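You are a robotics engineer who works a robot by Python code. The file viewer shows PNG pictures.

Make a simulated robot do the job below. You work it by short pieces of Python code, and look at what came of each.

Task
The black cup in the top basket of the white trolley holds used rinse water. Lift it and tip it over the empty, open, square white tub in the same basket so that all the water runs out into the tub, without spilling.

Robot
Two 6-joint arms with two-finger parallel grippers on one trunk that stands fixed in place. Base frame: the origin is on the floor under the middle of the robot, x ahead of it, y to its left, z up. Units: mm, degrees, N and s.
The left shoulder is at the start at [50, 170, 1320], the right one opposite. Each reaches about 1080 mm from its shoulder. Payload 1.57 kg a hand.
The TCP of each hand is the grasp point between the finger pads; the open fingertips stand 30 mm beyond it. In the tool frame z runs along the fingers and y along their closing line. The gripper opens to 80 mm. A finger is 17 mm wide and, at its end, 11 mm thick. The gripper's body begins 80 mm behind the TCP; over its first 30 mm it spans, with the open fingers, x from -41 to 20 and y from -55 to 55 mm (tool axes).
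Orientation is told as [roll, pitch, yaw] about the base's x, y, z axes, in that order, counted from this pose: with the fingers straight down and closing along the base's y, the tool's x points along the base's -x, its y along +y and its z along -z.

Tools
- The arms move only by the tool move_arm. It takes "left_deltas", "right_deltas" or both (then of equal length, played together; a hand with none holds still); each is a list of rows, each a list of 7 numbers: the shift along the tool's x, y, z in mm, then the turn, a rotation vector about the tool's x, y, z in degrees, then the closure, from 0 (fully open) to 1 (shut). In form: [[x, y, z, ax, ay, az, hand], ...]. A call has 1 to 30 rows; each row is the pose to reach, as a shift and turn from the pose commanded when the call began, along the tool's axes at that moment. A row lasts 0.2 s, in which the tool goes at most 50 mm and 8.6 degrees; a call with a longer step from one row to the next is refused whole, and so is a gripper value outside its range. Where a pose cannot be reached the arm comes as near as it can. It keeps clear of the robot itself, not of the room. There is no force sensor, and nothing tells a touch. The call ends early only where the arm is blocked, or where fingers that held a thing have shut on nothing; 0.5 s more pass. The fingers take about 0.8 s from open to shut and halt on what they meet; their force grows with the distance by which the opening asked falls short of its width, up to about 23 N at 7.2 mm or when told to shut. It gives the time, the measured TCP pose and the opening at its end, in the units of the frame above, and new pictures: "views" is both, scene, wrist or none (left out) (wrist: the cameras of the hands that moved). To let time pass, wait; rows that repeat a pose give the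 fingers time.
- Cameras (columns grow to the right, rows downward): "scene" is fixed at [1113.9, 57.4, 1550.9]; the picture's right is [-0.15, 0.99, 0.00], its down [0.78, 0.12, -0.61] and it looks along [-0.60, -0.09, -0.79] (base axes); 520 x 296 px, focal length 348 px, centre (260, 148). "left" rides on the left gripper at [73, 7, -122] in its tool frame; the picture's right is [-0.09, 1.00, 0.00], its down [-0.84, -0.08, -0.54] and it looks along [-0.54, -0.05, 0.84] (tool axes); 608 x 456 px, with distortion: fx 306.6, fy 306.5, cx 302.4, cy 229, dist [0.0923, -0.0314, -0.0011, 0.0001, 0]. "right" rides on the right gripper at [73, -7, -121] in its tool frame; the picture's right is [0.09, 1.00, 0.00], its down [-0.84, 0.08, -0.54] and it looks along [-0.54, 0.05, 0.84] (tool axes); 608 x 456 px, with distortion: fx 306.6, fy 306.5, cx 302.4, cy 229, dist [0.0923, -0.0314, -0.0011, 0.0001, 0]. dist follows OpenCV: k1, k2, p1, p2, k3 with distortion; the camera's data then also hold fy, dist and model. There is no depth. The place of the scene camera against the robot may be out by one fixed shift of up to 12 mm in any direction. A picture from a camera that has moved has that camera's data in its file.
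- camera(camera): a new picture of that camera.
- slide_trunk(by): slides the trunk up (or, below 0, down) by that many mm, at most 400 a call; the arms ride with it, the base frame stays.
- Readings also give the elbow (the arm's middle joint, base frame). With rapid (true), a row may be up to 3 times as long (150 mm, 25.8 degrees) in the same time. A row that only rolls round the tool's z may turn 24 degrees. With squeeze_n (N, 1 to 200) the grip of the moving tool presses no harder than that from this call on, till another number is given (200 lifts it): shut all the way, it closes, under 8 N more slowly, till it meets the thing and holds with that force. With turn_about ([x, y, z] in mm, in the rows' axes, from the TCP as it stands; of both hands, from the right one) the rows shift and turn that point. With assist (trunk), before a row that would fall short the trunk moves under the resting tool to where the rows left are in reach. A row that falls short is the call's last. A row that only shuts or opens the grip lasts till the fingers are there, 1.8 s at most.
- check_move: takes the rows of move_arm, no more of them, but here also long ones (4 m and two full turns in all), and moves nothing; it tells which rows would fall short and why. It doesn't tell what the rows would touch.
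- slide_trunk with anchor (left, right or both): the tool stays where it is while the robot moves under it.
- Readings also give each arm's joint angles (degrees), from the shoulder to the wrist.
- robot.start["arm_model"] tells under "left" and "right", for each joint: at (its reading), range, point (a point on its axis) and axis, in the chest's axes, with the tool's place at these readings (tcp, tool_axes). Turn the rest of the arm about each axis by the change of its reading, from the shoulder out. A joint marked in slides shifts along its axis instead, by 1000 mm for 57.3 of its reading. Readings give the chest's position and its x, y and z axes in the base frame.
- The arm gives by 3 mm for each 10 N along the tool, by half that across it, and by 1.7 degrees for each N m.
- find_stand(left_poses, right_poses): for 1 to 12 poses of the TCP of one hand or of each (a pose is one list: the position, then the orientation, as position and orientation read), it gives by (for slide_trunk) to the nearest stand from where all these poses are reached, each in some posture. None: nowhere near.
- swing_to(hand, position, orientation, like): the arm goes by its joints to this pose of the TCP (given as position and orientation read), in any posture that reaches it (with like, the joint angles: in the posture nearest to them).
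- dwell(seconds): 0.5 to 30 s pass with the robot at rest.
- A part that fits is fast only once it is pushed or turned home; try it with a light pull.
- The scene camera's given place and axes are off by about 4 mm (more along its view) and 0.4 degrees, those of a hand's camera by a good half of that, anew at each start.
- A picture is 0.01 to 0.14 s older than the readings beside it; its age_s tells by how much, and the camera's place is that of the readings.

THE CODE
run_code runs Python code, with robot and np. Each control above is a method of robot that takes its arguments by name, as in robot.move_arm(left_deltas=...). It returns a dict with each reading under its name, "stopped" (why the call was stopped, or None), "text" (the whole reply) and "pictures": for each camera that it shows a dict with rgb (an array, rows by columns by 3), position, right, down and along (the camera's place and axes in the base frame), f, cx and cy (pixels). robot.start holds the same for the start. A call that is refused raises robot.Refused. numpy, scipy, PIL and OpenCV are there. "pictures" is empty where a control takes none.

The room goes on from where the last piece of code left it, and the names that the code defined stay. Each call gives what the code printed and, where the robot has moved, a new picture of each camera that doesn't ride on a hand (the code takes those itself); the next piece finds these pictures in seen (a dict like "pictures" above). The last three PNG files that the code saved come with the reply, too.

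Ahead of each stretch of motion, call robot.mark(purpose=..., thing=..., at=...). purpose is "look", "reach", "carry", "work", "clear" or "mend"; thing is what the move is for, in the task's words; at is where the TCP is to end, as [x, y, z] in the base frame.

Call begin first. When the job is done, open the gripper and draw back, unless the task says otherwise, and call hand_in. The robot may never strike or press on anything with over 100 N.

Request:
begin()

```text
The code runs in /workdir/runs/start0.
time: 0.0
left_position: [793.6, 169.4, 1098.4]
left_orientation: [0.0, 0.0, 0.0]
left_grip_width: 80.0
left_joint angles: [0.0, 0.0, 8.6, 11.0, 0.0, -90.0, 0.0]
left_elbow: [690.2, 170.7, 1321.4]
right_position: [678.5, -199.9, 1097.0]
right_orientation: [0.0, 0.1, 0.0]
right_grip_width: 79.9
right_joint angles: [2.8, 0.0, 5.6, 7.4, 0.0, -90.0, -2.8]
right_elbow: [574.8, -192.8, 1319.1]
trunk travel left (down, up): [-825.0, 145.0]
chest position: [3.0, -0.3, 1319.2]
chest axes: [[1.0, 0.0004, -0.0016], [-0.0004, 1.0, 0.0], [0.0016, 0.0, 1.0]]
at 0 s; pictures: scene
```

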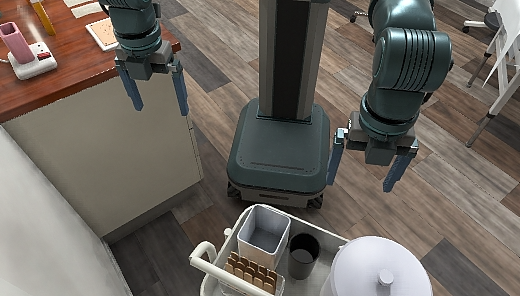

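```python
from PIL import Image
import cv2, json
print({k:v for k,v in robot.start.items() if k not in('pictures',)})
P={}
for c in ['scene','left','right']:
    r=robot.camera(camera=c)
    p=r['pictures'][c]; P[c]=p
    print(c,{k:v for k,v in p.items() if k!='rgb'})
    im=Image.fromarray(p['rgb'])
    if c=='scene':
        im.crop((180,180,440,296)).resize((1300,580),Image.LANCZOS).save('scene0.png')
    else:
        im.resize((1216,912),Image.LANCZOS).save(c+'0.png')
```

```text
{'stopped': None, 'text': 'time: 0.0\nleft_position: [793.6, 169.4, 1098.4]\nleft_orientation: [0.0, 0.0, 0.0]\nleft_grip_width: 80.0\nleft_joint angles: [0.0, 0.0, 8.6, 11.0, 0.0, -90.0, 0.0]\nleft_elbow: [690.2, 170.7, 1321.4]\nright_position: [678.5, -199.9, 1097.0]\nright_orientation: [0.0, 0.1, 0.0]\nright_grip_width: 79.9\nright_joint angles: [2.8, 0.0, 5.6, 7.4, 0.0, -90.0, -2.8]\nright_elbow: [574.8, -192.8, 1319.1]\ntrunk travel left (down, up): [-825.0, 145.0]\nchest position: [3.0, -0.3, 1319.2]\nchest axes: [[1.0, 0.0004, -0.0016], [-0.0004, 1.0, 0.0], [0.0016, 0.0, 1.0]]', 'time': 0.0, 'left_position': [793.6, 169.4, 1098.4], 'left_orientation': [0.0, 0.0, 0.0], 'left_grip_width': 80.0, 'left_joint angles': [0.0, 0.0, 8.6, 11.0, 0.0, -90.0, 0.0], 'left_elbow': [690.2, 170.7, 1321.4], 'right_position': [678.5, -199.9, 1097.0], 'right_orientation': [0.0, 0.1, 0.0], 'right_grip_width': 79.9, 'right_joint angles': [2.8, 0.0, 5.6, 7.4, 0.0, -90.0, -2.8], 'right_elbow': [574.8, -192.8, 1319.1], 'trunk travel left (down, up)': [-825.0, 145.0], 'chest position': [3.0, -0.3, 1319.2], 'chest axes': [[1.0, 0.0004, -0.0016], [-0.0004, 1.0, 0.0], [0.0016, 0.0, 1.0]], 'arm_model': {'left': {'at': [0.0, 0.0, 8.57, 11.01, 0.0, -89.97, 0.0], 'range': [[-107.0, 107.0], [0.0, 0.0], [0.0, 14.0],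 [0.0, 14.0], [-164.0, 164.0], [-115.0, 115.0], [-172.0, 172.0]], 'point': [[48.1, 170.1, -109.2], [47.9, 170.1, 0.8], [477.5, 170.1, 1.5], [689.7, 170.1, 1.8], [689.7, 170.1, 1.8], [789.7, 170.1, 2.0], [789.8, 170.1, -63.0]], 'axis': [[-0.0016, 0.0, 1.0], [0.0, 0.0, 0.0], [1.0, 0.0, 0.0016], [1.0, 0.0, 0.0016], [-1.0, 0.0, -0.0016], [0.0, -1.0, 0.0], [-0.0022, 0.0, 1.0]], 'slides': [False, False, True, True, False, False, False], 'tcp': [790.1, 170.1, -218.0], 'tool_axes': [[-1.0, 0.0, -0.0022], [0.0, 1.0, 0.0], [0.0022, 0.0, -1.0]]}, 'right': {'at': [2.77, 0.01, 5.6, 7.44, 0.0, -89.96, -2.79], 'range': [[-107.0, 107.0], [0.0, 0.0], [0.0, 14.0], [0.0, 14.0], [-164.0, 164.0], [-115.0, 115.0], [-172.0, 172.0]], 'point': [[48.1, -169.9, -109.2], [47.9, -169.9, 0.8], [425.2, -188.2, 1.4], [574.8, -195.4, 1.7], [574.8, -195.4, 1.7], [674.7, -200.2, 1.8], [674.9, -200.2, -63.2]], 'axis': [[0.0016, 0.0, -1.0], [0.0, 0.0, 0.0], [0.9988, -0.0483, 0.0016], [0.9988, -0.0483, 0.0016], [0.9988, -0.0483, 0.0016], [-0.0483, -0.9988, -0.0001], [0.0023, 0.0, -1.0]], 'slides': [False, False, True, True, False, False, False], 'tcp': [675.2, -200.2, -218.2], 'tool_axes': [[-1.0, -0.0005, -0.0023], [-0.0005, 1.0, 0.0], [0.0023, 0.0, -1.0]]}}}
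scene {'position': array([1113.9,   57.4, 1550.9]), 'right': array([-0.1502,  0.9887,  0.    ]), 'down': array([ 0.783 ,  0.119 , -0.6106]), 'along': array([-0.6036, -0.0917, -0.792 ]), 'f': 348.2, 'cx': 260.0, 'cy': 148.0, 'age_s': 0.087}
left {'position': array([ 720.5,  176. , 1220.9]), 'right': array([ 9.150e-02,  9.958e-01, -1.000e-04]), 'down': array([ 0.8373, -0.0769,  0.5413]), 'along': array([ 0.539 , -0.0496, -0.8408]), 'f': 306.6, 'cx': 302.4, 'cy': 229.0, 'fy': 306.5, 'dist': array([ 0.0923, -0.0314, -0.0011,  0.0001,  0.    ]), 'model': 'radial', 'age_s': 0.078}
right {'position': array([ 606.1, -207.1, 1220.9]), 'right': array([-9.200e-02,  9.958e-01, -1.000e-04]), 'down': array([0.8367, 0.0773, 0.5422]), 'along': array([ 0.5399,  0.0497, -0.8402]), 'f': 306.6, 'cx': 302.4, 'cy': 229.0, 'fy': 306.5, 'dist': array([ 0.0923, -0.0314, -0.0011,  0.0001,  0.    ]), 'model': 'radial', 'age_s': 0.106}
at 0 s; pictures: scene0.png, left0.png, right0.png
```

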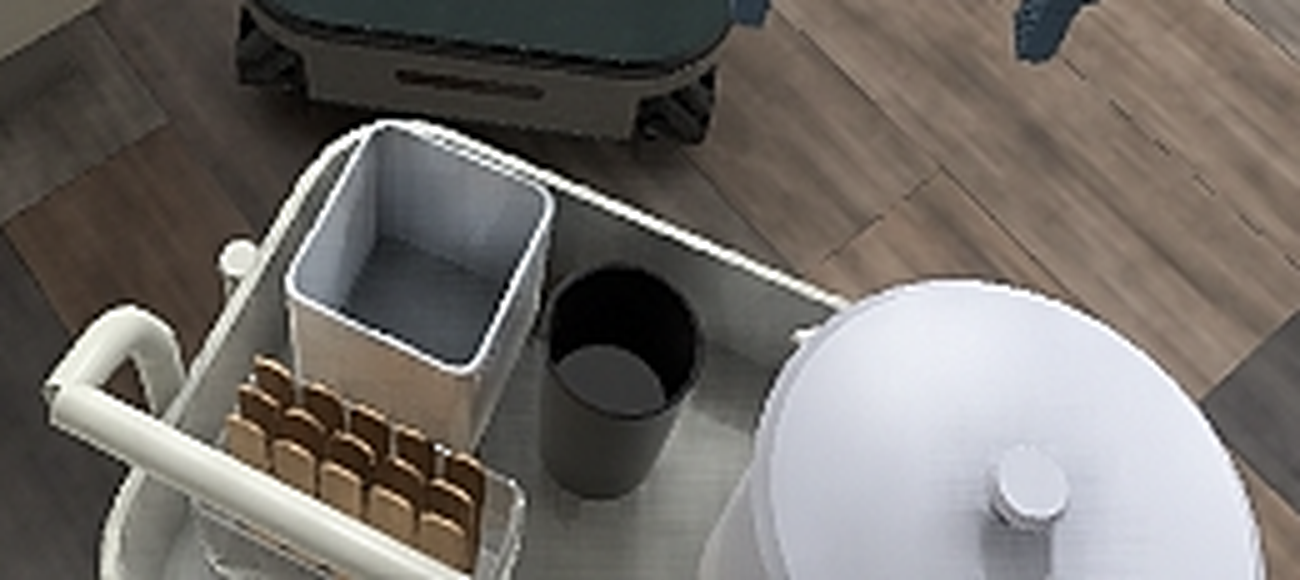

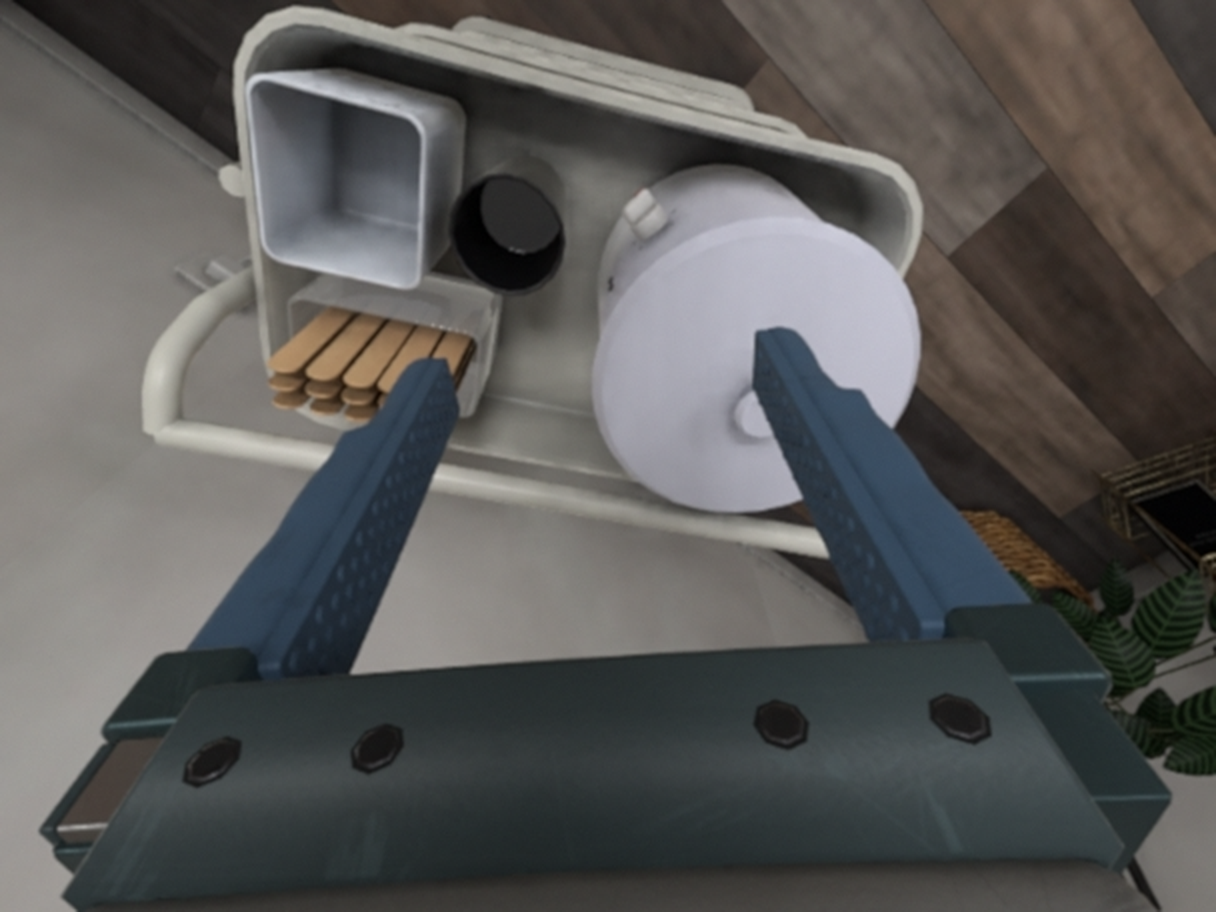

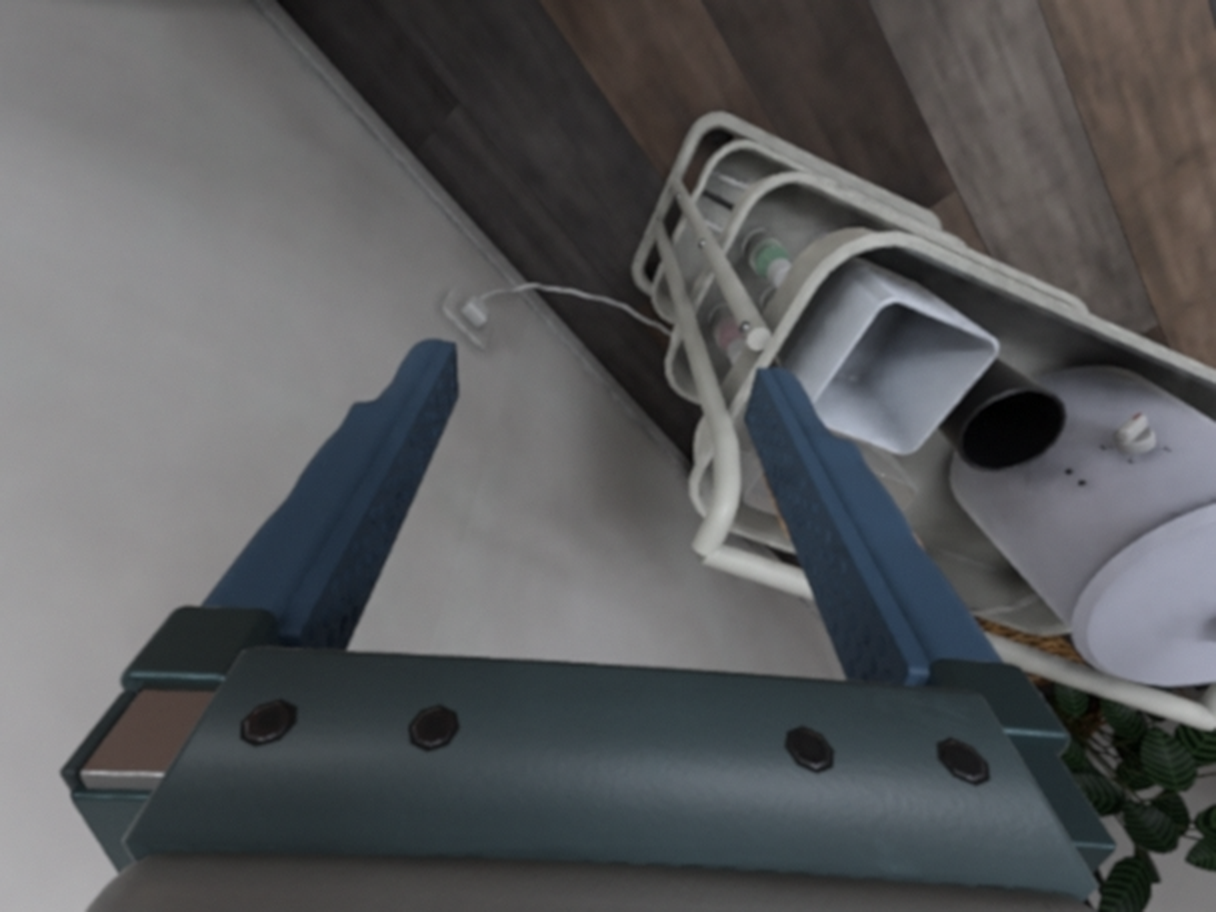

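```python
def crop(p,box,s,name,grid=True):
    im=Image.fromarray(p['rgb']).crop(box).resize(((box[2]-box[0])*s,(box[3]-box[1])*s),Image.BICUBIC)
    a=np.array(im).astype(float)
    a=(255*(a/255)**0.7).astype(np.uint8).copy()
    if grid:
        for x in range((box[0]//10+1)*10,box[2],10):
            X=int((x-box[0]+.5)*s); cv2.line(a,(X,0),(X,8),(255,255,0),1); cv2.putText(a,str(x),(X-12,20),0,0.4,(255,255,0),1)
        for y in range((box[1]//10+1)*10,box[3],10):
            Y=int((y-box[1]+.5)*s); cv2.line(a,(0,Y),(8,Y),(255,255,0),1); cv2.putText(a,str(y),(10,Y+4),0,0.4,(255,255,0),1)
    if name: Image.fromarray(a).save(name)
    return a
crop(P['scene'],(210,195,350,296),8,'a.png')
crop(P['left'],(110,0,340,220),5,'b.png')
crop(P['right'],(370,100,608,290),5,'c.png')
```

```text
at 0 s; pictures: a.png, b.png, c.png
```

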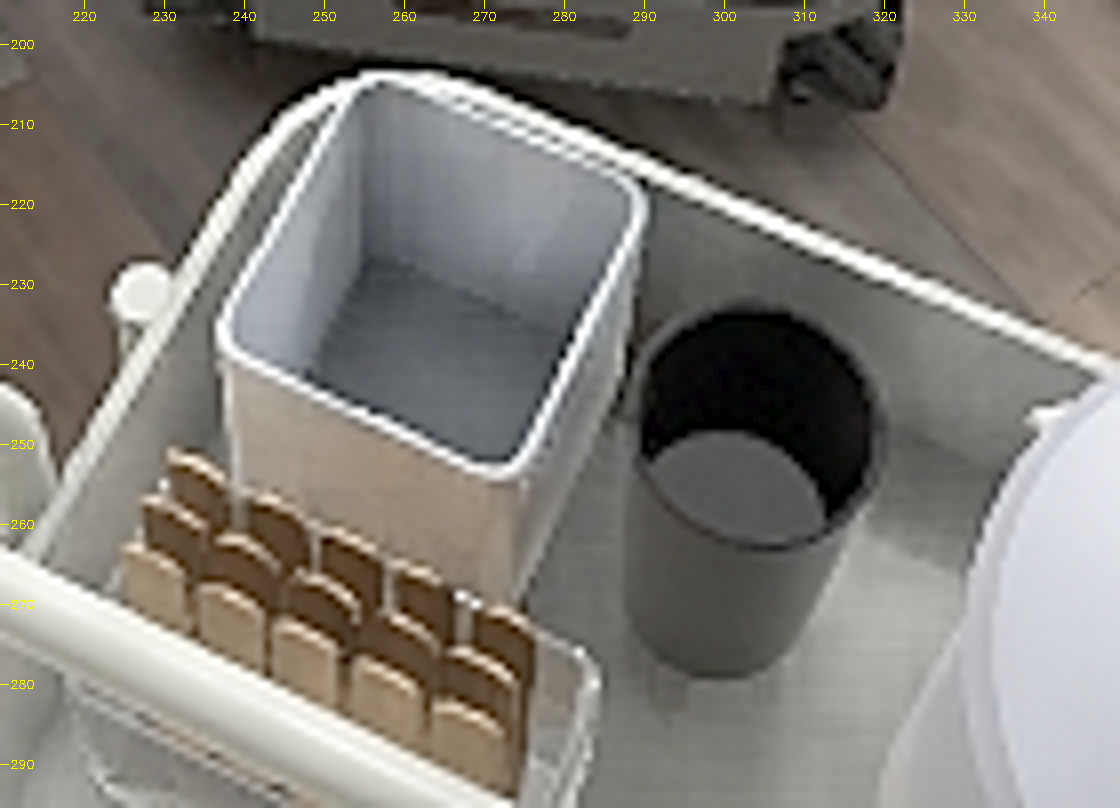

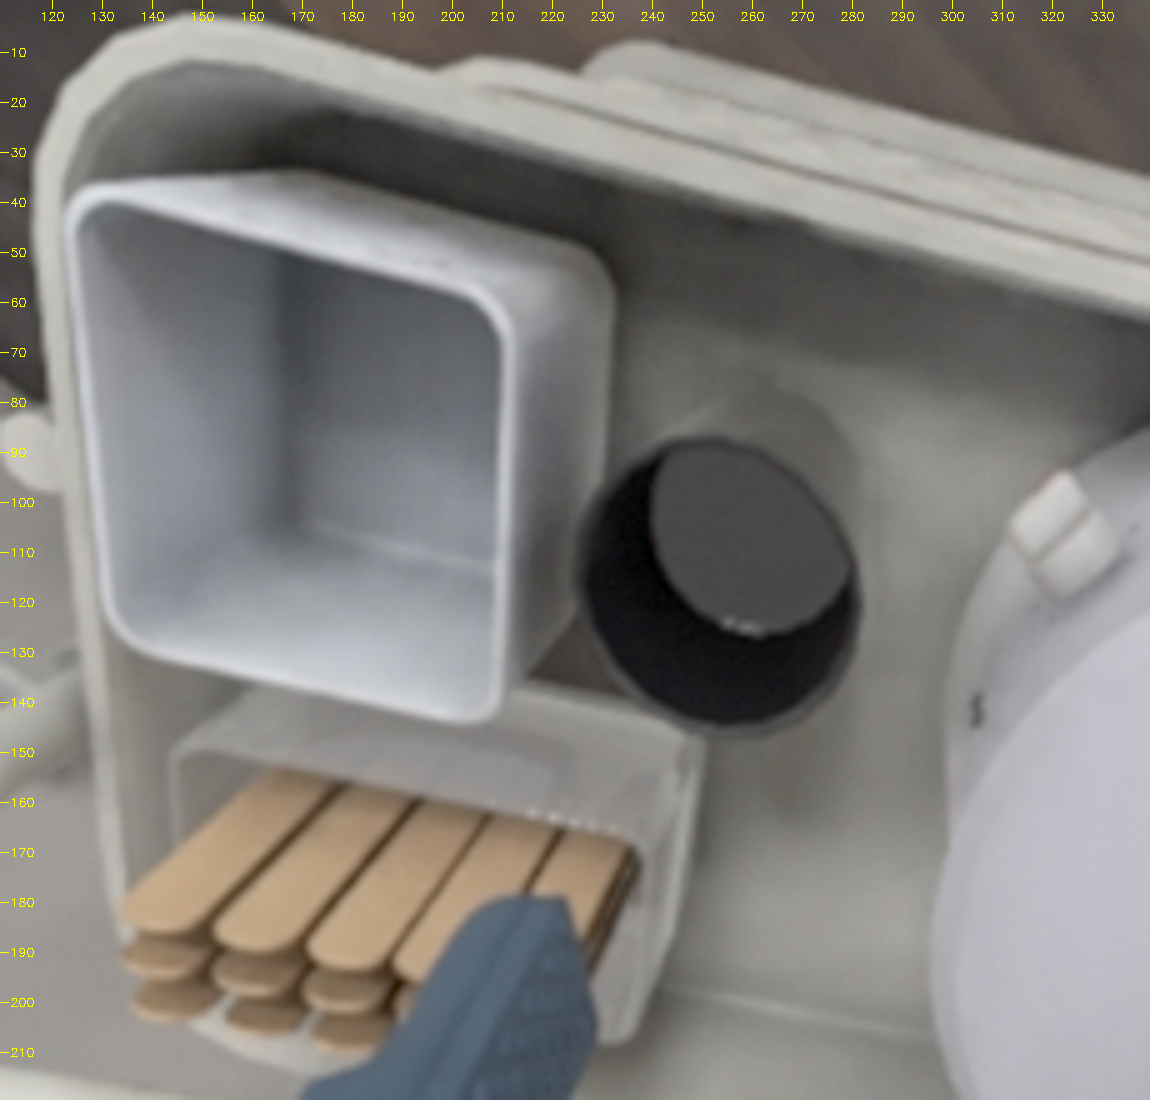

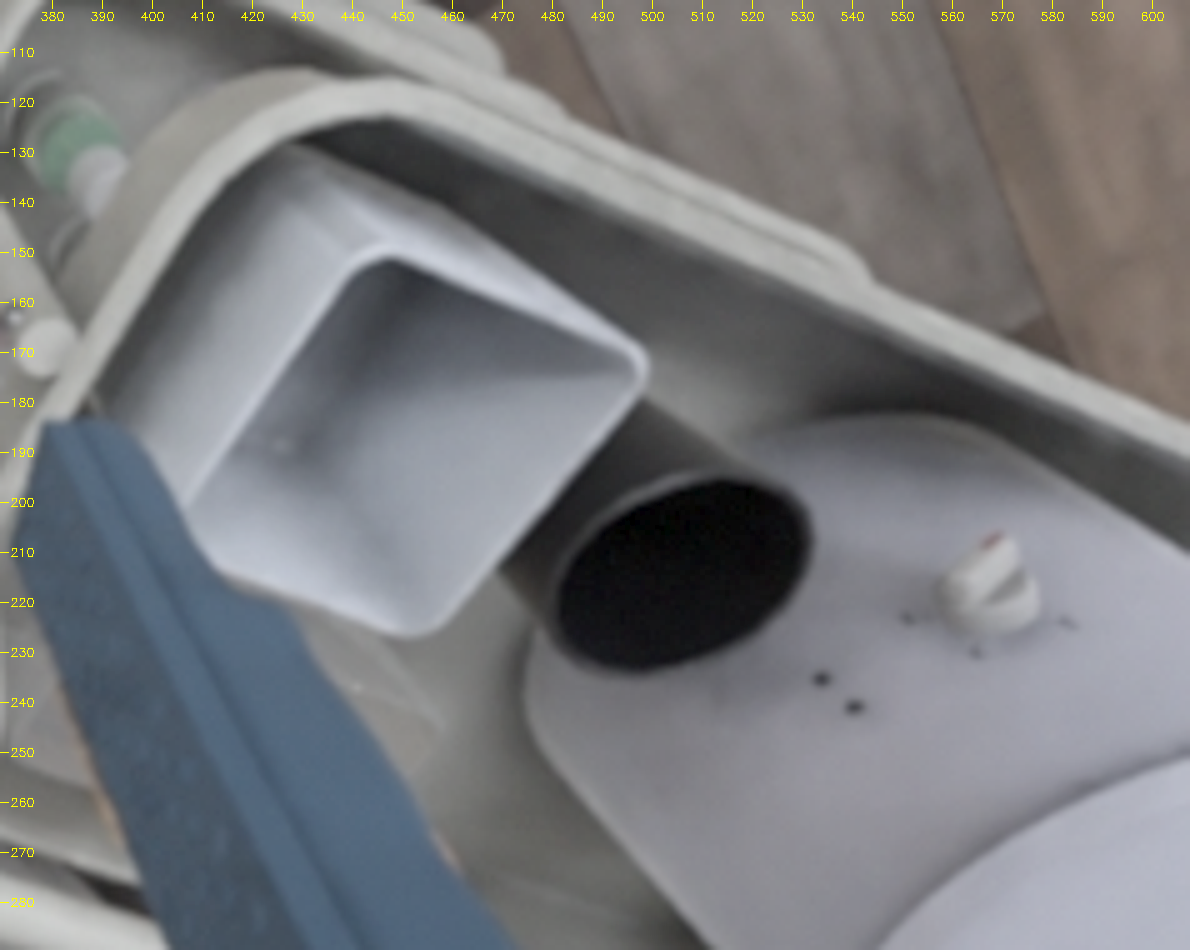

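```python
from scipy.optimize import least_squares
from scipy.spatial.transform import Rotation as Rot
def Kof(p): return np.array([[p['f'],0,p['cx']],[0,p.get('fy',p['f']),p['cy']],[0,0,1.]])
def ray(p,uv):
    d=np.array(p.get('dist',np.zeros(5)),float)
    n=cv2.undistortPoints(np.array(uv,float).reshape(-1,1,2),Kof(p),d).reshape(-1,2)
    v=n[:,:1]*p['right']+n[:,1:]*p['down']+p['along']
    return v/np.linalg.norm(v,axis=1,keepdims=True)
def proj(p,X):
    X=np.array(X,float).reshape(-1,3)-p['position']
    c=np.c_[X@p['right'],X@p['down'],X@p['along']]
    d=np.array(p.get('dist',np.zeros(5)),float)
    return cv2.projectPoints(c,np.zeros(3),np.zeros(3),Kof(p),d)[0].reshape(-1,2)
def tri(obs):
    A=np.zeros((3,3));b=np.zeros(3)
    for p,uv in obs:
        v=ray(p,uv)[0];M=np.eye(3)-np.outer(v,v);A+=M;b+=M@p['position']
    X=np.linalg.solve(A,b)
    return X.round(1),[ (proj(p,X)[0]-uv).round(1).tolist() for p,uv in obs]
def onz(p,uv,z):
    v=ray(p,uv); t=(z-p['position'][2])/v[:,2]
    return p['position']+v*t[:,None]
S=lambda x,y:(210+x/8-.5,195+y/8-.5)
L=lambda x,y:(110+x/5-.5,y/5-.5)
R=lambda x,y:(370+x/5-.5,100+y/5-.5)
ps,pl,pr=P['scene'],P['left'],P['right']
print('tub c1',tri([(ps,S(375,80)),(pl,L(85,197)),(pr,R(385,250))]))
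print('tub c2',tri([(ps,S(638,192)),(pl,L(497,303)),(pr,R(643,365))]))
print('tub c3',tri([(ps,S(507,472)),(pl,L(489,712)),(pr,R(420,632))]))
print('tub c4',tri([(ps,S(224,342)),(pl,L(122,638))]))
print('post',tri([(ps,S(143,292)),(pl,L(30,447)),(pr,R(47,347))]))
cs=[S(*q) for q in [(760,303),(700,315),(655,357),(633,430),(650,492),(700,535),(765,549),(830,530),(870,483),(884,425),(868,365),(825,320)]]
cl=[L(*q) for q in [(700,435),(640,455),(595,507),(578,575),(600,660),(660,722),(735,738),(805,713),(850,660),(861,595),(830,510),(770,455)]]
cr=[R(*q) for q in [(720,472),(650,487),(585,535),(551,605),(575,660),(635,677),(720,657),(785,605),(814,540),(785,488)]]
def circres(x,sets):
    out=[]
    for p,uv in sets:
        Q=onz(p,uv,x[2]); out+=list(np.hypot(Q[:,0]-x[0],Q[:,1]-x[1])-x[3])
    return out
for sets in ([(ps,cs),(pl,cl),(pr,cr)],[(pl,cl),(pr,cr)],[(ps,cs),(pl,cl)]):
    r=least_squares(circres,[800,100,850,35],args=(sets,)); print('cup',r.x.round(1),np.std(r.fun).round(2))
```

```text
tub c1 (array([721.9, -10.5, 822.7]), [[0.1, -1.4], [3.2, 3.8], [-1.2, -0.6]])
tub c2 (array([746.8,  69.5, 821.2]), [[0.0, -0.9], [1.5, 3.5], [-0.2, -1.4]])
tub c3 (array([834.7,  42.7, 821.1]), [[-0.1, -0.6], [1.0, 2.0], [-0.1, -1.1]])
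tub c4 (array([809. , -41.2, 819.4]), [[-0.8, -0.8], [2.4, 0.8]])
post (array([774.3, -73.7, 768. ]), [[-0.1, -1.3], [2.8, 3.3], [-0.5, -1.1]])
cup [810.9 108.  822.   34.7] 1.64
cup [808.9 106.9 825.1  34.6] 0.96
cup [810.1 107.4 817.6  35.1] 1.47
at 0 s; pictures: none, as the robot has not moved
```

```python
crop(P['scene'],(180,195,450,296),5,'a.png')
crop(P['left'],(60,0,480,290),3,'b.png')
crop(P['right'],(310,100,608,380),4,'c.png')
```

```text
at 0 s; pictures: a.png, b.png, c.png
```

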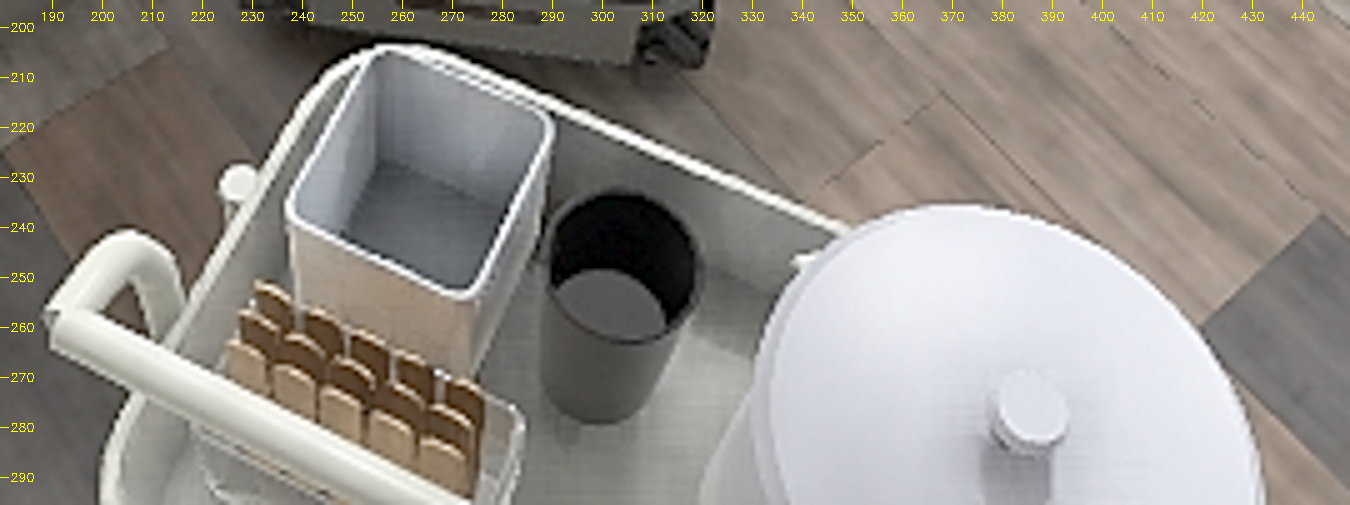

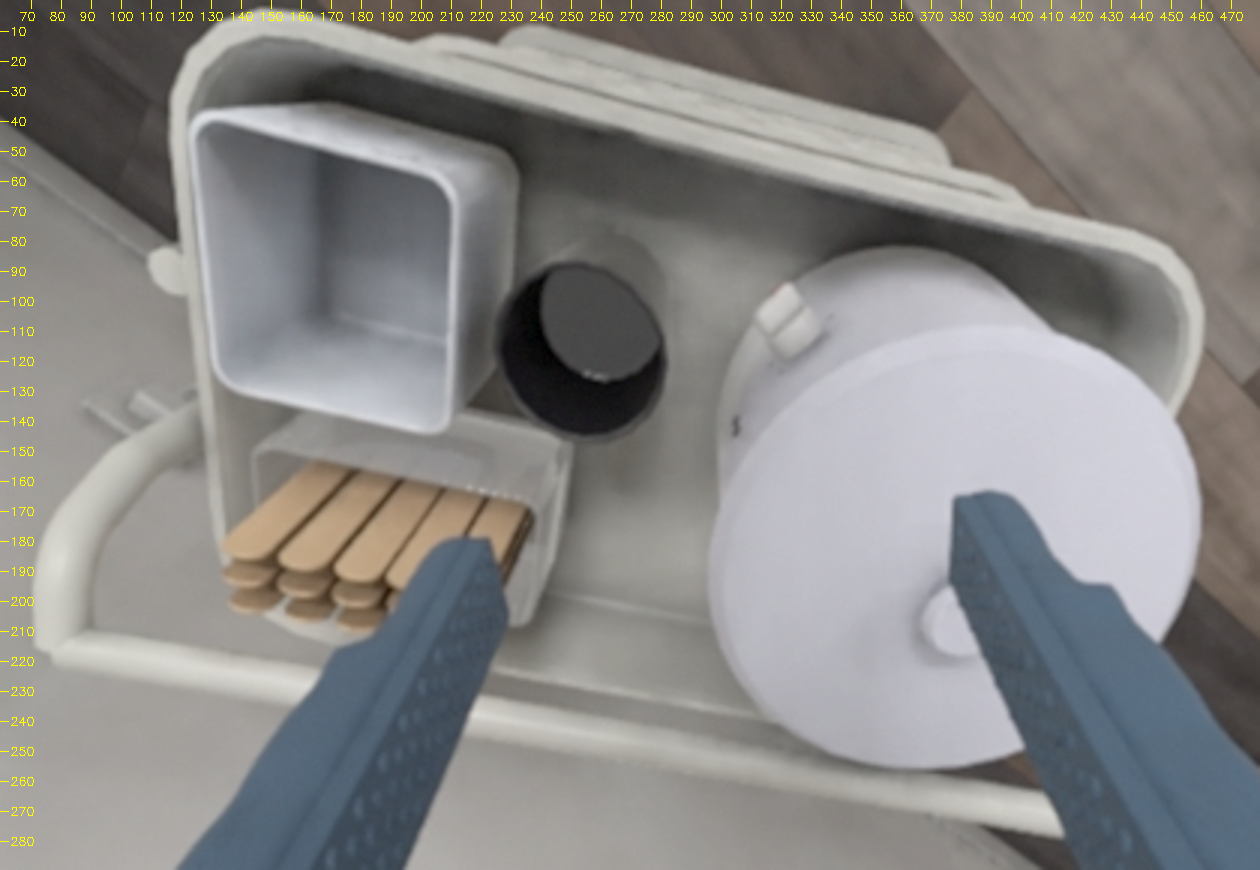

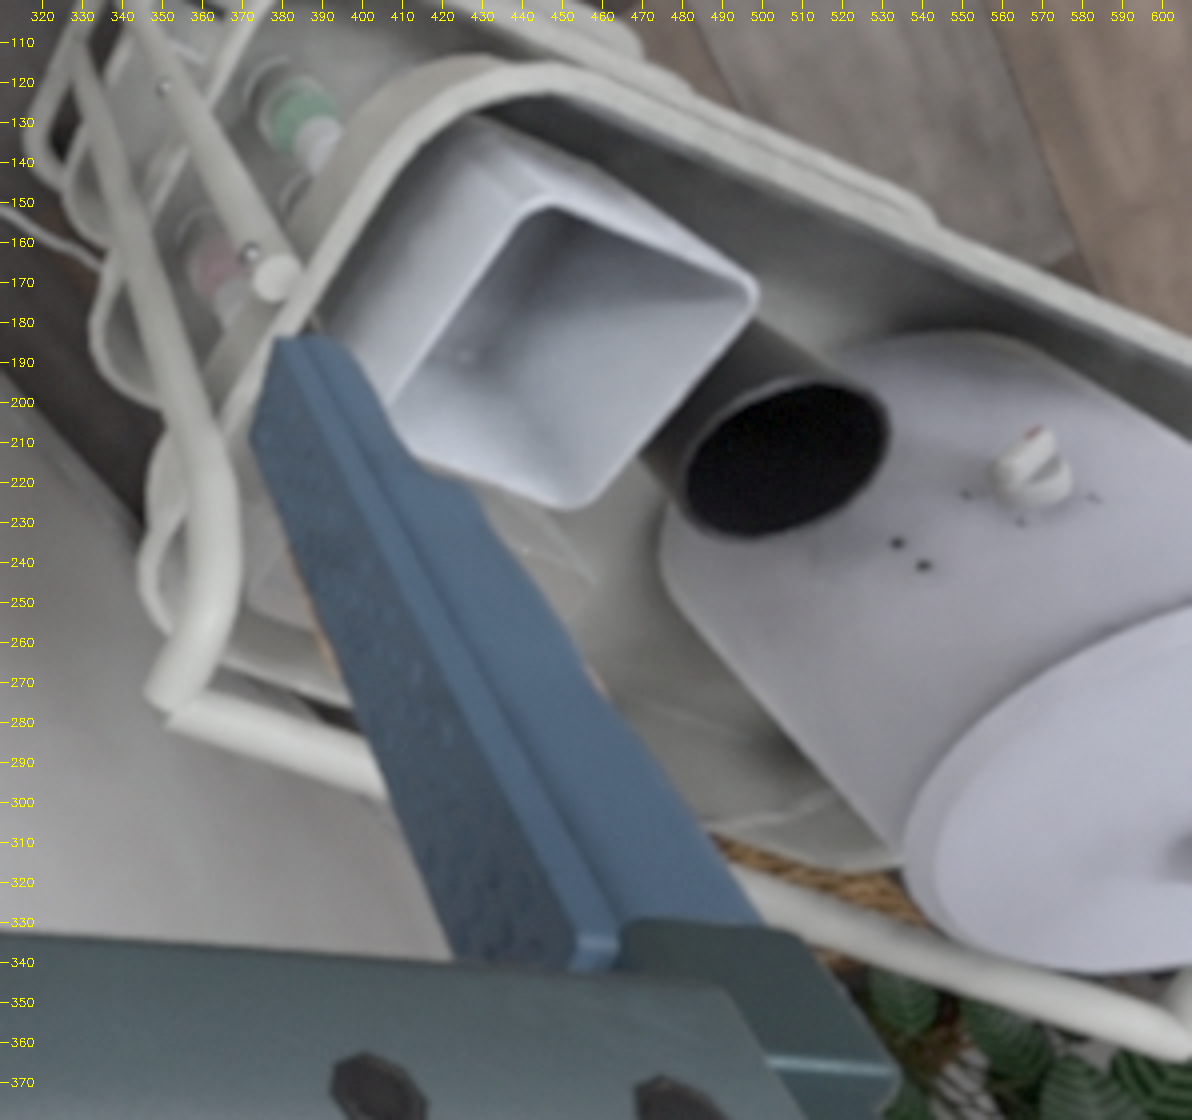

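```python
S2=lambda x,y:(180+x/5-.5,195+y/5-.5)
L2=lambda x,y:(60+x/3-.5,y/3-.5)
R2=lambda x,y:(310+x/4-.5,100+y/4-.5)
print('lid knob',tri([(ps,S2(1032,408)),(pl,L2(960,622))]))
print('dial tip',tri([(pl,L2(775,297)),(pr,R2(1030,437))]))
print('handle corner',tri([(ps,S2(58,322)),(pl,L2(58,645)),(pr,R2(175,705))]))
print('stick1',tri([(ps,S(195,455)),(pl,L(160,930))]))
ls=[S2(*q) for q in [(760,480),(752,400),(775,315),(850,235),(960,205),(1080,232),(1180,305),(1245,410),(1265,490)]]
ll=[L2(*q) for q in [(708,570),(735,470),(820,375),(900,338),(1000,324),(1100,355),(1180,440),(1200,520),(1175,625),(1000,755),(920,768),(820,748),(735,670)]]
lr=[R2(*q) for q in [(1185,603),(1070,650),(970,730),(915,810),(903,870),(935,935),(1080,973),(1170,965)]]
r=least_squares(circres,[850,230,900,80],args=([(ps,ls),(pl,ll),(pr,lr)],)); print('lid',r.x.round(1),np.std(r.fun).round(2))
# near rim of trolley
for z in (760,770,780,790):
    print(z)
    for p,uv in ((ps,[S2(470,62),S2(650,143),S2(840,226)]),(pl,[L2(350,35),L2(700,130),L2(1100,232)]),(pr,[R2(620,92),R2(900,228),R2(1180,360)])):
        Q=onz(p,uv,z); k=np.polyfit(Q[:,1],Q[:,0],1); print('  ',Q[:,:2].round().tolist(),'x@100',np.polyval(k,100).round(1),np.degrees(np.arctan(k[0])).round(1))
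# cup foot, water
for z in (700,710,720,730):
    print('foot',z,onz(ps,[S(626,620),S(650,660),S(710,680),S(770,660),S(805,615)],z)[:,:2].round().tolist(), onz(pl,[L(760,385),L(830,410),L(860,470)],z)[:,:2].round().tolist())
ws=[S(*q) for q in [(650,462),(680,438),(725,430),(780,445),(815,480),(826,515)]]
wl=[L(*q) for q in [(665,455),(650,510),(665,575),(710,620),(770,636),(825,615),(850,580)]]
r=least_squares(circres,[810,107,780,30],args=([(ps,ws),(pl,wl)],)); print('water',r.x.round(1),np.std(r.fun).round(2))
```

```text
lid knob (array([887.5, 245.5, 928.6]), [[-0.8, -0.1], [1.3, 0.1]])
dial tip (array([793.4, 187.7, 821.8]), [[-0.1, 0.7], [0.5, -0.5]])
handle corner (array([ 892.3, -110.1,  887. ]), [[0.6, -1.5], [2.7, 2.1], [-1.7, -0.6]])
stick1 (array([863.4, -33.2, 872.8]), [[0.1, 0.2], [-0.4, -0.1]])
lid [888.6 246.  895.9  92.8] 2.03
760
   [[693.0, 28.0], [723.0, 121.0], [753.0, 214.0]] x@100 716.1 18.0
   [[696.0, 27.0], [737.0, 162.0], [793.0, 334.0]] x@100 718.3 17.6
   [[701.0, 34.0], [742.0, 154.0], [786.0, 285.0]] x@100 723.6 18.5
770
   [[698.0, 28.0], [728.0, 120.0], [757.0, 212.0]] x@100 721.3 18.0
   [[696.0, 31.0], [737.0, 163.0], [791.0, 330.0]] x@100 717.8 17.6
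   [[699.0, 28.0], [739.0, 146.0], [782.0, 275.0]] x@100 723.3 18.5
780
   [[703.0, 29.0], [733.0, 120.0], [762.0, 210.0]] x@100 726.5 18.0
   [[697.0, 34.0], [737.0, 163.0], [790.0, 327.0]] x@100 717.3 17.6
   [[697.0, 23.0], [736.0, 138.0], [778.0, 264.0]] x@100 723.0 18.5
790
   [[709.0, 29.0], [738.0, 119.0], [766.0, 208.0]] x@100 731.7 18.0
   [[697.0, 37.0], [736.0, 163.0], [788.0, 323.0]] x@100 716.9 17.6
   [[695.0, 18.0], [733.0, 131.0], [774.0, 253.0]] x@100 722.7 18.5
foot 700 [[830.0, 82.0], [841.0, 91.0], [844.0, 109.0], [835.0, 126.0], [820.0, 136.0]] [[777.0, 109.0], [785.0, 129.0], [802.0, 136.0]]
foot 710 [[833.0, 82.0], [844.0, 90.0], [847.0, 108.0], [839.0, 125.0], [824.0, 135.0]] [[776.0, 110.0], [784.0, 130.0], [801.0, 137.0]]
foot 720 [[837.0, 82.0], [847.0, 90.0], [850.0, 108.0], [842.0, 125.0], [827.0, 134.0]] [[775.0, 112.0], [783.0, 131.0], [799.0, 137.0]]
foot 730 [[840.0, 81.0], [850.0, 89.0], [853.0, 107.0], [845.0, 124.0], [831.0, 133.0]] [[774.0, 113.0], [782.0, 132.0], [798.0, 138.0]]
water [810.1 106.7 734.2  30.8] 1.13
at 0 s; pictures: none, as the robot has not moved
```

```python
for rows in ([[0,0,20,0,0,0,0]],[[0,0,60,0,0,0,0]],[[0,0,200,0,0,0,0]],[[0,0,0,0,-60,0,0]],[[100,0,250,0,-60,0,0]]):
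    try:
        r=robot.check_move(left_deltas=rows); print(rows,r['text'],'\n')
    except Exception as e: print(e)
print({k:v for k,v in r.items() if k!='text'})
print(robot.find_stand(left_poses=[[810,107,795,0,-60,-18]])['text'])
print('desk floor',onz(ps,[(203,183),(105,240)],0).round())
for z in (720,750,800,900): print('desk',z,onz(ps,[(180,43),(0,113),(160,18)],z).round().tolist())
print('wall base',onz(pr,[(138,0),(345,232)],0).round(), onz(ps,[(108,245),(133,295)],0).round())
crop(ps,(0,0,520,296),3,'a.png',False)
```

```text
[[0, 0, 20, 0, 0, 0, 0]] left hand would fall short: row 1 (row 1: the arm can't take that pose from this posture; short by 20.0 mm and 0.0 degrees; no clear posture reaches the last pose from here; with assist the robot looks for a place from which the rows are in reach) 

[[0, 0, 60, 0, 0, 0, 0]] left hand would fall short: row 1 (row 1: the arm can't take that pose from this posture; short by 60.0 mm and 0.0 degrees; no clear posture reaches the last pose from here; with assist the robot looks for a place from which the rows are in reach) 

[[0, 0, 200, 0, 0, 0, 0]] left hand would fall short: row 1 (row 1: the arm can't take that pose from this posture; short by 200.0 mm and 0.0 degrees; the last pose is in reach with the trunk moved by -200.0 mm; with assist the robot looks for a place from which the rows are in reach) 

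[[0, 0, 0, 0, -60, 0, 0]] left hand would fall short: row 1 (row 1: the arm can't take that pose from this posture; short by 2.0 mm and 52.0 degrees; no clear posture reaches the last pose from here; with assist the robot looks for a place from which the rows are in reach) 

[[100, 0, 250, 0, -60, 0, 0]] left hand would fall short: row 1 (row 1: the arm can't take that pose from this posture; short by 269.0 mm and 59.0 degrees; no clear posture reaches the last pose from here; with assist the robot looks for a place from which the rows are in reach) 

{'stopped': None, 'left hand would fall short': "row 1 (row 1: the arm can't take that pose from this posture; short by 269.0 mm and 59.0 degrees; no clear posture reaches the last pose from here; with assist the robot looks for a place from which the rows are in reach)", 'pictures': {}}
by: None
desk floor [[ 205. -382.    0.]
 [ 577. -757.    0.]]
desk 720 [[13.0, -427.0, 720.0], [465.0, -900.0, 720.0], [-142.0, -561.0, 720.0]]
desk 750 [[53.0, -410.0, 750.0], [489.0, -866.0, 750.0], [-97.0, -539.0, 750.0]]
desk 800 [[119.0, -381.0, 800.0], [528.0, -808.0, 800.0], [-21.0, -502.0, 800.0]]
desk 900 [[252.0, -322.0, 900.0], [606.0, -693.0, 900.0], [130.0, -427.0, 900.0]]
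wall base [[ 600. -718.    0.]
 [1389.   69.    0.]] [[ 598. -733.    0.]
 [ 791. -537.    0.]]
at 0 s; pictures: scene, a.png
```

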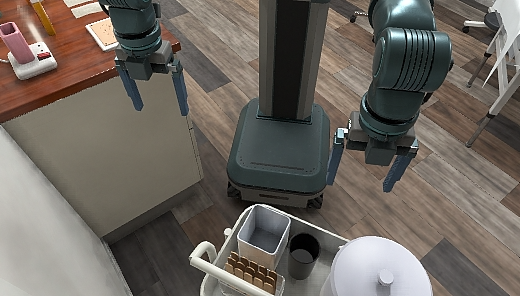

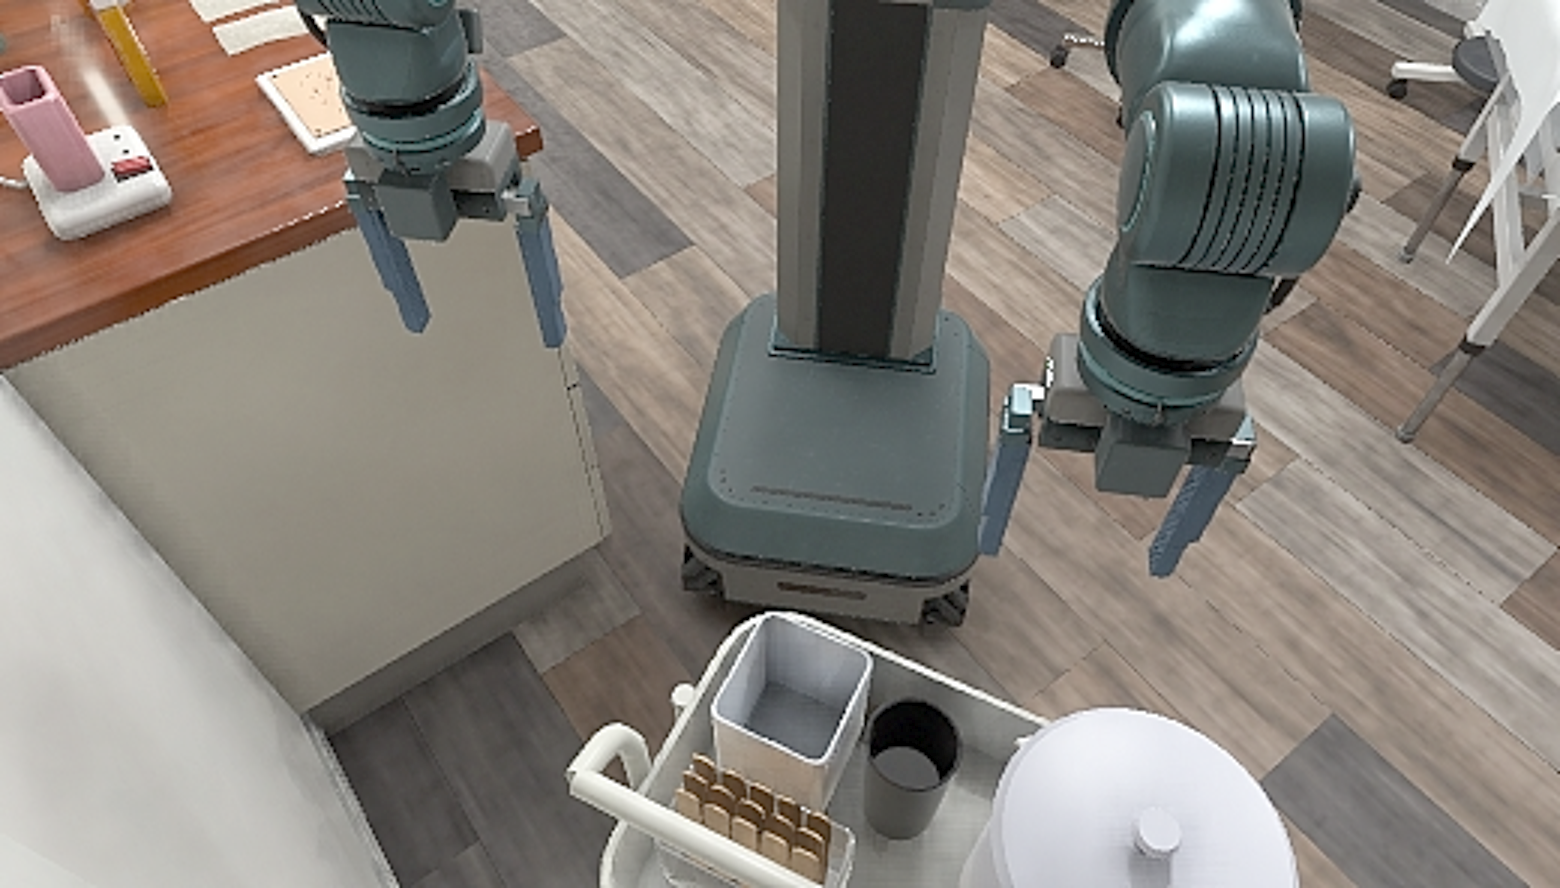

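```python
a18=np.radians(18); U=np.array([np.sin(a18),np.cos(a18),0]); W=np.array([np.cos(a18),-np.sin(a18),0]); Z=np.array([0,0,1.])
C0=np.array([810,107,0.])
def rect(p,z,name,ur=(-170,110),wr=(-100,110),s=4):
    us=np.arange(ur[0],ur[1],1/s); ws=np.arange(wr[0],wr[1],1/s)
    uu,ww=np.meshgrid(us,ws)
    X=C0+uu[...,None]*U+ww[...,None]*W+Z*z
    q=proj(p,X.reshape(-1,3)).reshape(*uu.shape,2).astype(np.float32)
    a=cv2.remap(p['rgb'],q[...,0],q[...,1],cv2.INTER_CUBIC)
    a=(255*(a/255.)**0.7).astype(np.uint8).copy()
    for u in range(ur[0],ur[1],10):
        for w in range(wr[0],wr[1],10):
            cv2.circle(a,((u-ur[0])*s,(w-wr[0])*s),2 if (u%50==0 and w%50==0) else 1,(255,0,0),-1)
        cv2.putText(a,str(u),((u-ur[0])*s-12,12),0,0.35,(255,255,0),1)
    for w in range(wr[0],wr[1],10): cv2.putText(a,str(w),(2,(w-wr[0])*s+4),0,0.35,(255,255,0),1)
    Image.fromarray(a).save(name)
# average several still frames against grain
for c in P:
    fr=[robot.camera(camera=c)['pictures'][c]['rgb'].astype(float) for i in range(4)]
    P[c]['rgb']=np.mean(fr,0).round().astype(np.uint8)
rect(ps,822,'a.png');rect(pl,822,'b.png');rect(pr,822,'c.png')
```

```text
at 0 s; pictures: a.png, b.png, c.png
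```

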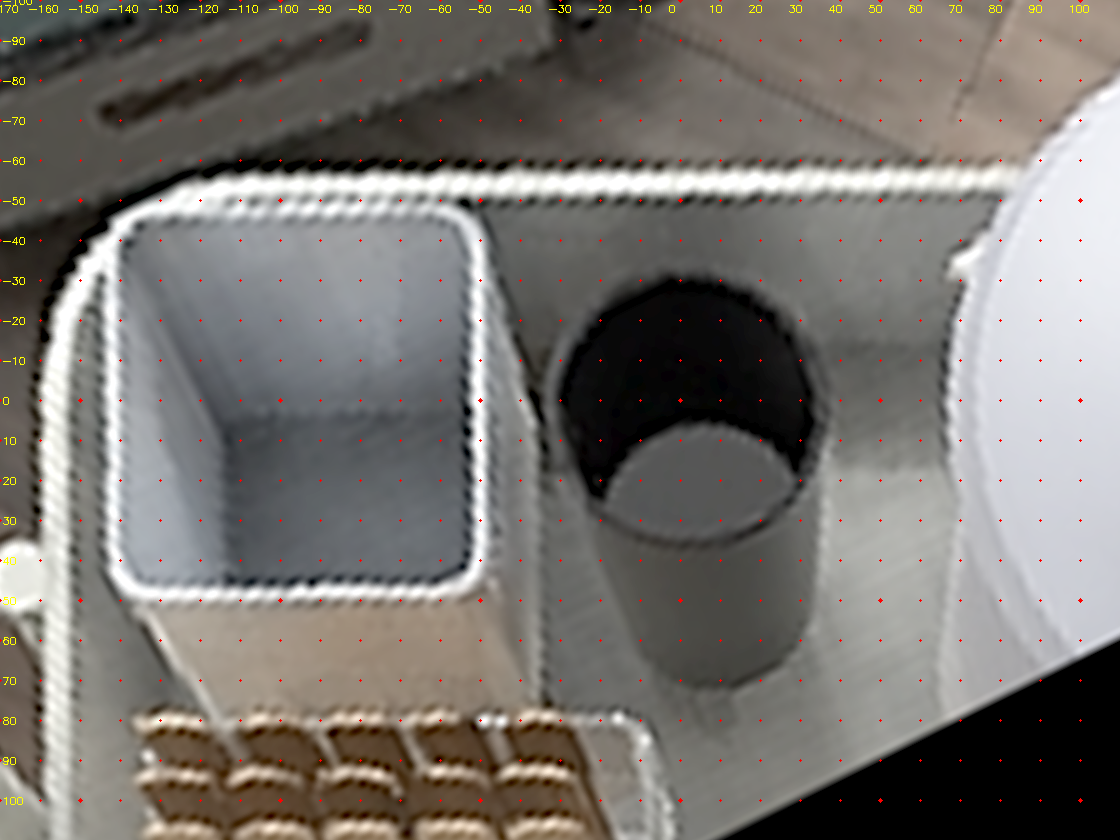

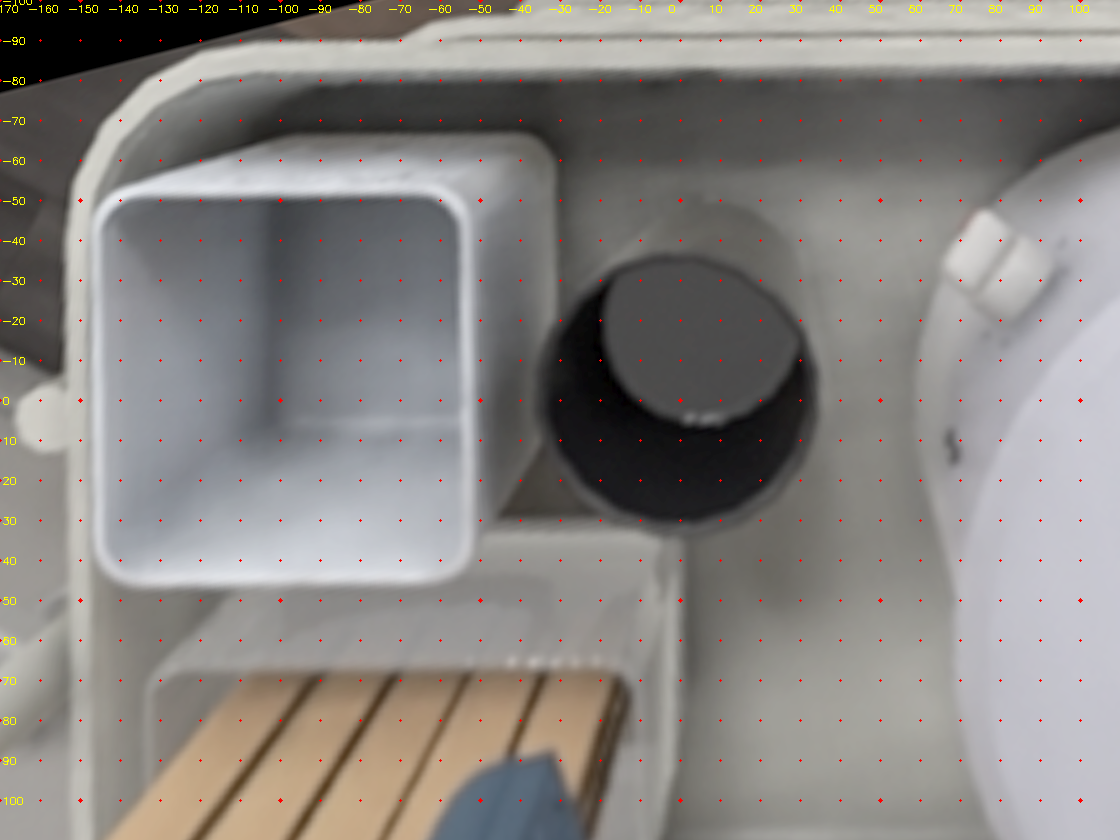

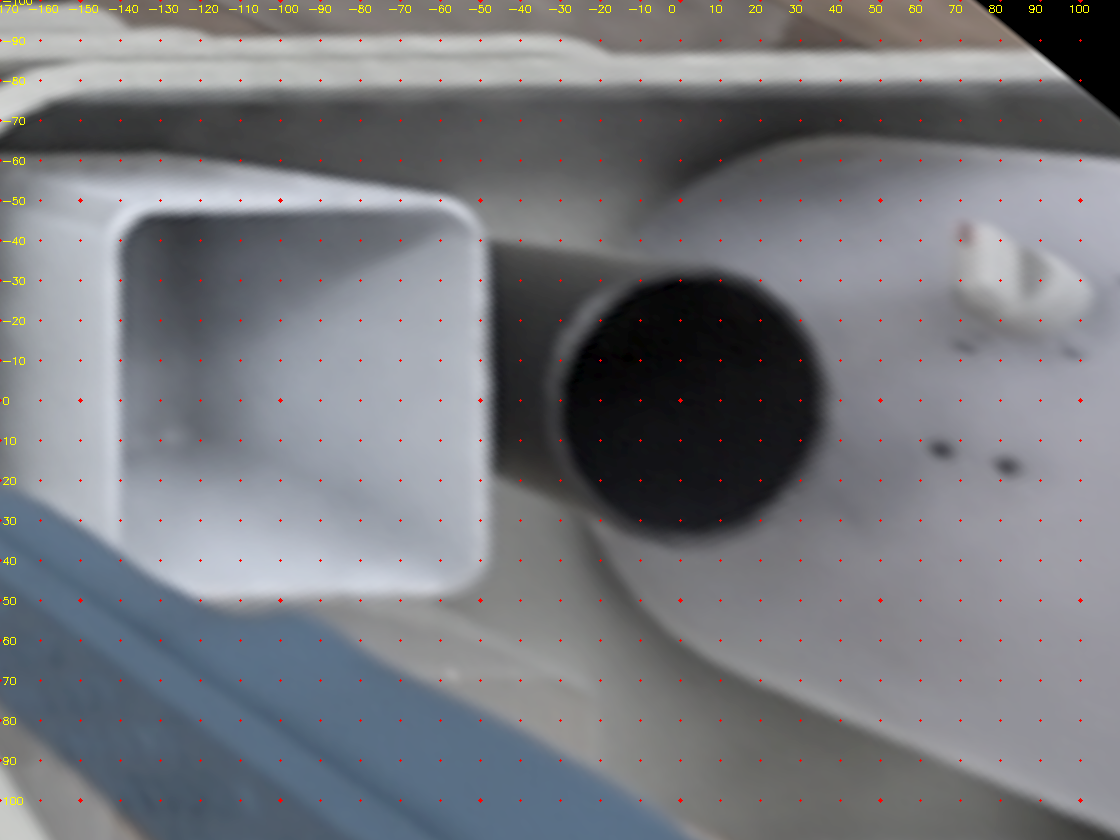

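```python
R0=np.diag([-1.,1,-1])
def Rof(o): return Rot.from_euler('xyz',o,degrees=True).as_matrix()@R0
def oof(Rm): return Rot.from_matrix(Rm@R0.T).as_euler('xyz',degrees=True)
st=robot.start
TL=np.array(st['left_position']);RL=Rof(st['left_orientation'])
def recttool(p,T,Rm,fn,ar,br,name,s=6):
    A=np.arange(ar[0],ar[1],1/s);B=np.arange(br[0],br[1],1/s)
    aa,bb=np.meshgrid(A,B)
    X=T+np.stack(fn(aa,bb),-1)@Rm.T
    q=proj(p,X.reshape(-1,3)).reshape(*aa.shape,2).astype(np.float32)
    a=cv2.remap(p['rgb'],q[...,0],q[...,1],cv2.INTER_CUBIC)
    a=(255*(a/255.)**0.7).astype(np.uint8).copy()
    for u in range(ar[0],ar[1],10):
        for w in range(br[0],br[1],10):
            cv2.circle(a,((u-ar[0])*s,(w-br[0])*s),1,(255,0,0),-1)
        cv2.putText(a,str(u),((u-ar[0])*s-12,12),0,0.4,(255,255,0),1)
    for w in range(br[0],br[1],10): cv2.putText(a,str(w),(2,(w-br[0])*s+4),0,0.4,(255,255,0),1)
    Image.fromarray(a).save(name)
recttool(pl,TL,RL,lambda a,b:(a*0+8.5,a,b),(-80,80),(-90,50),'a.png')
recttool(ps,TL,RL,lambda a,b:(a*0-8.5,a,b),(-80,80),(-130,50),'b.png',5)
recttool(pl,TL,RL,lambda a,b:(a,a*0-40,b),(-40,40),(-90,50),'c.png')
```

```text
at 0 s; pictures: a.png, b.png, c.png
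```

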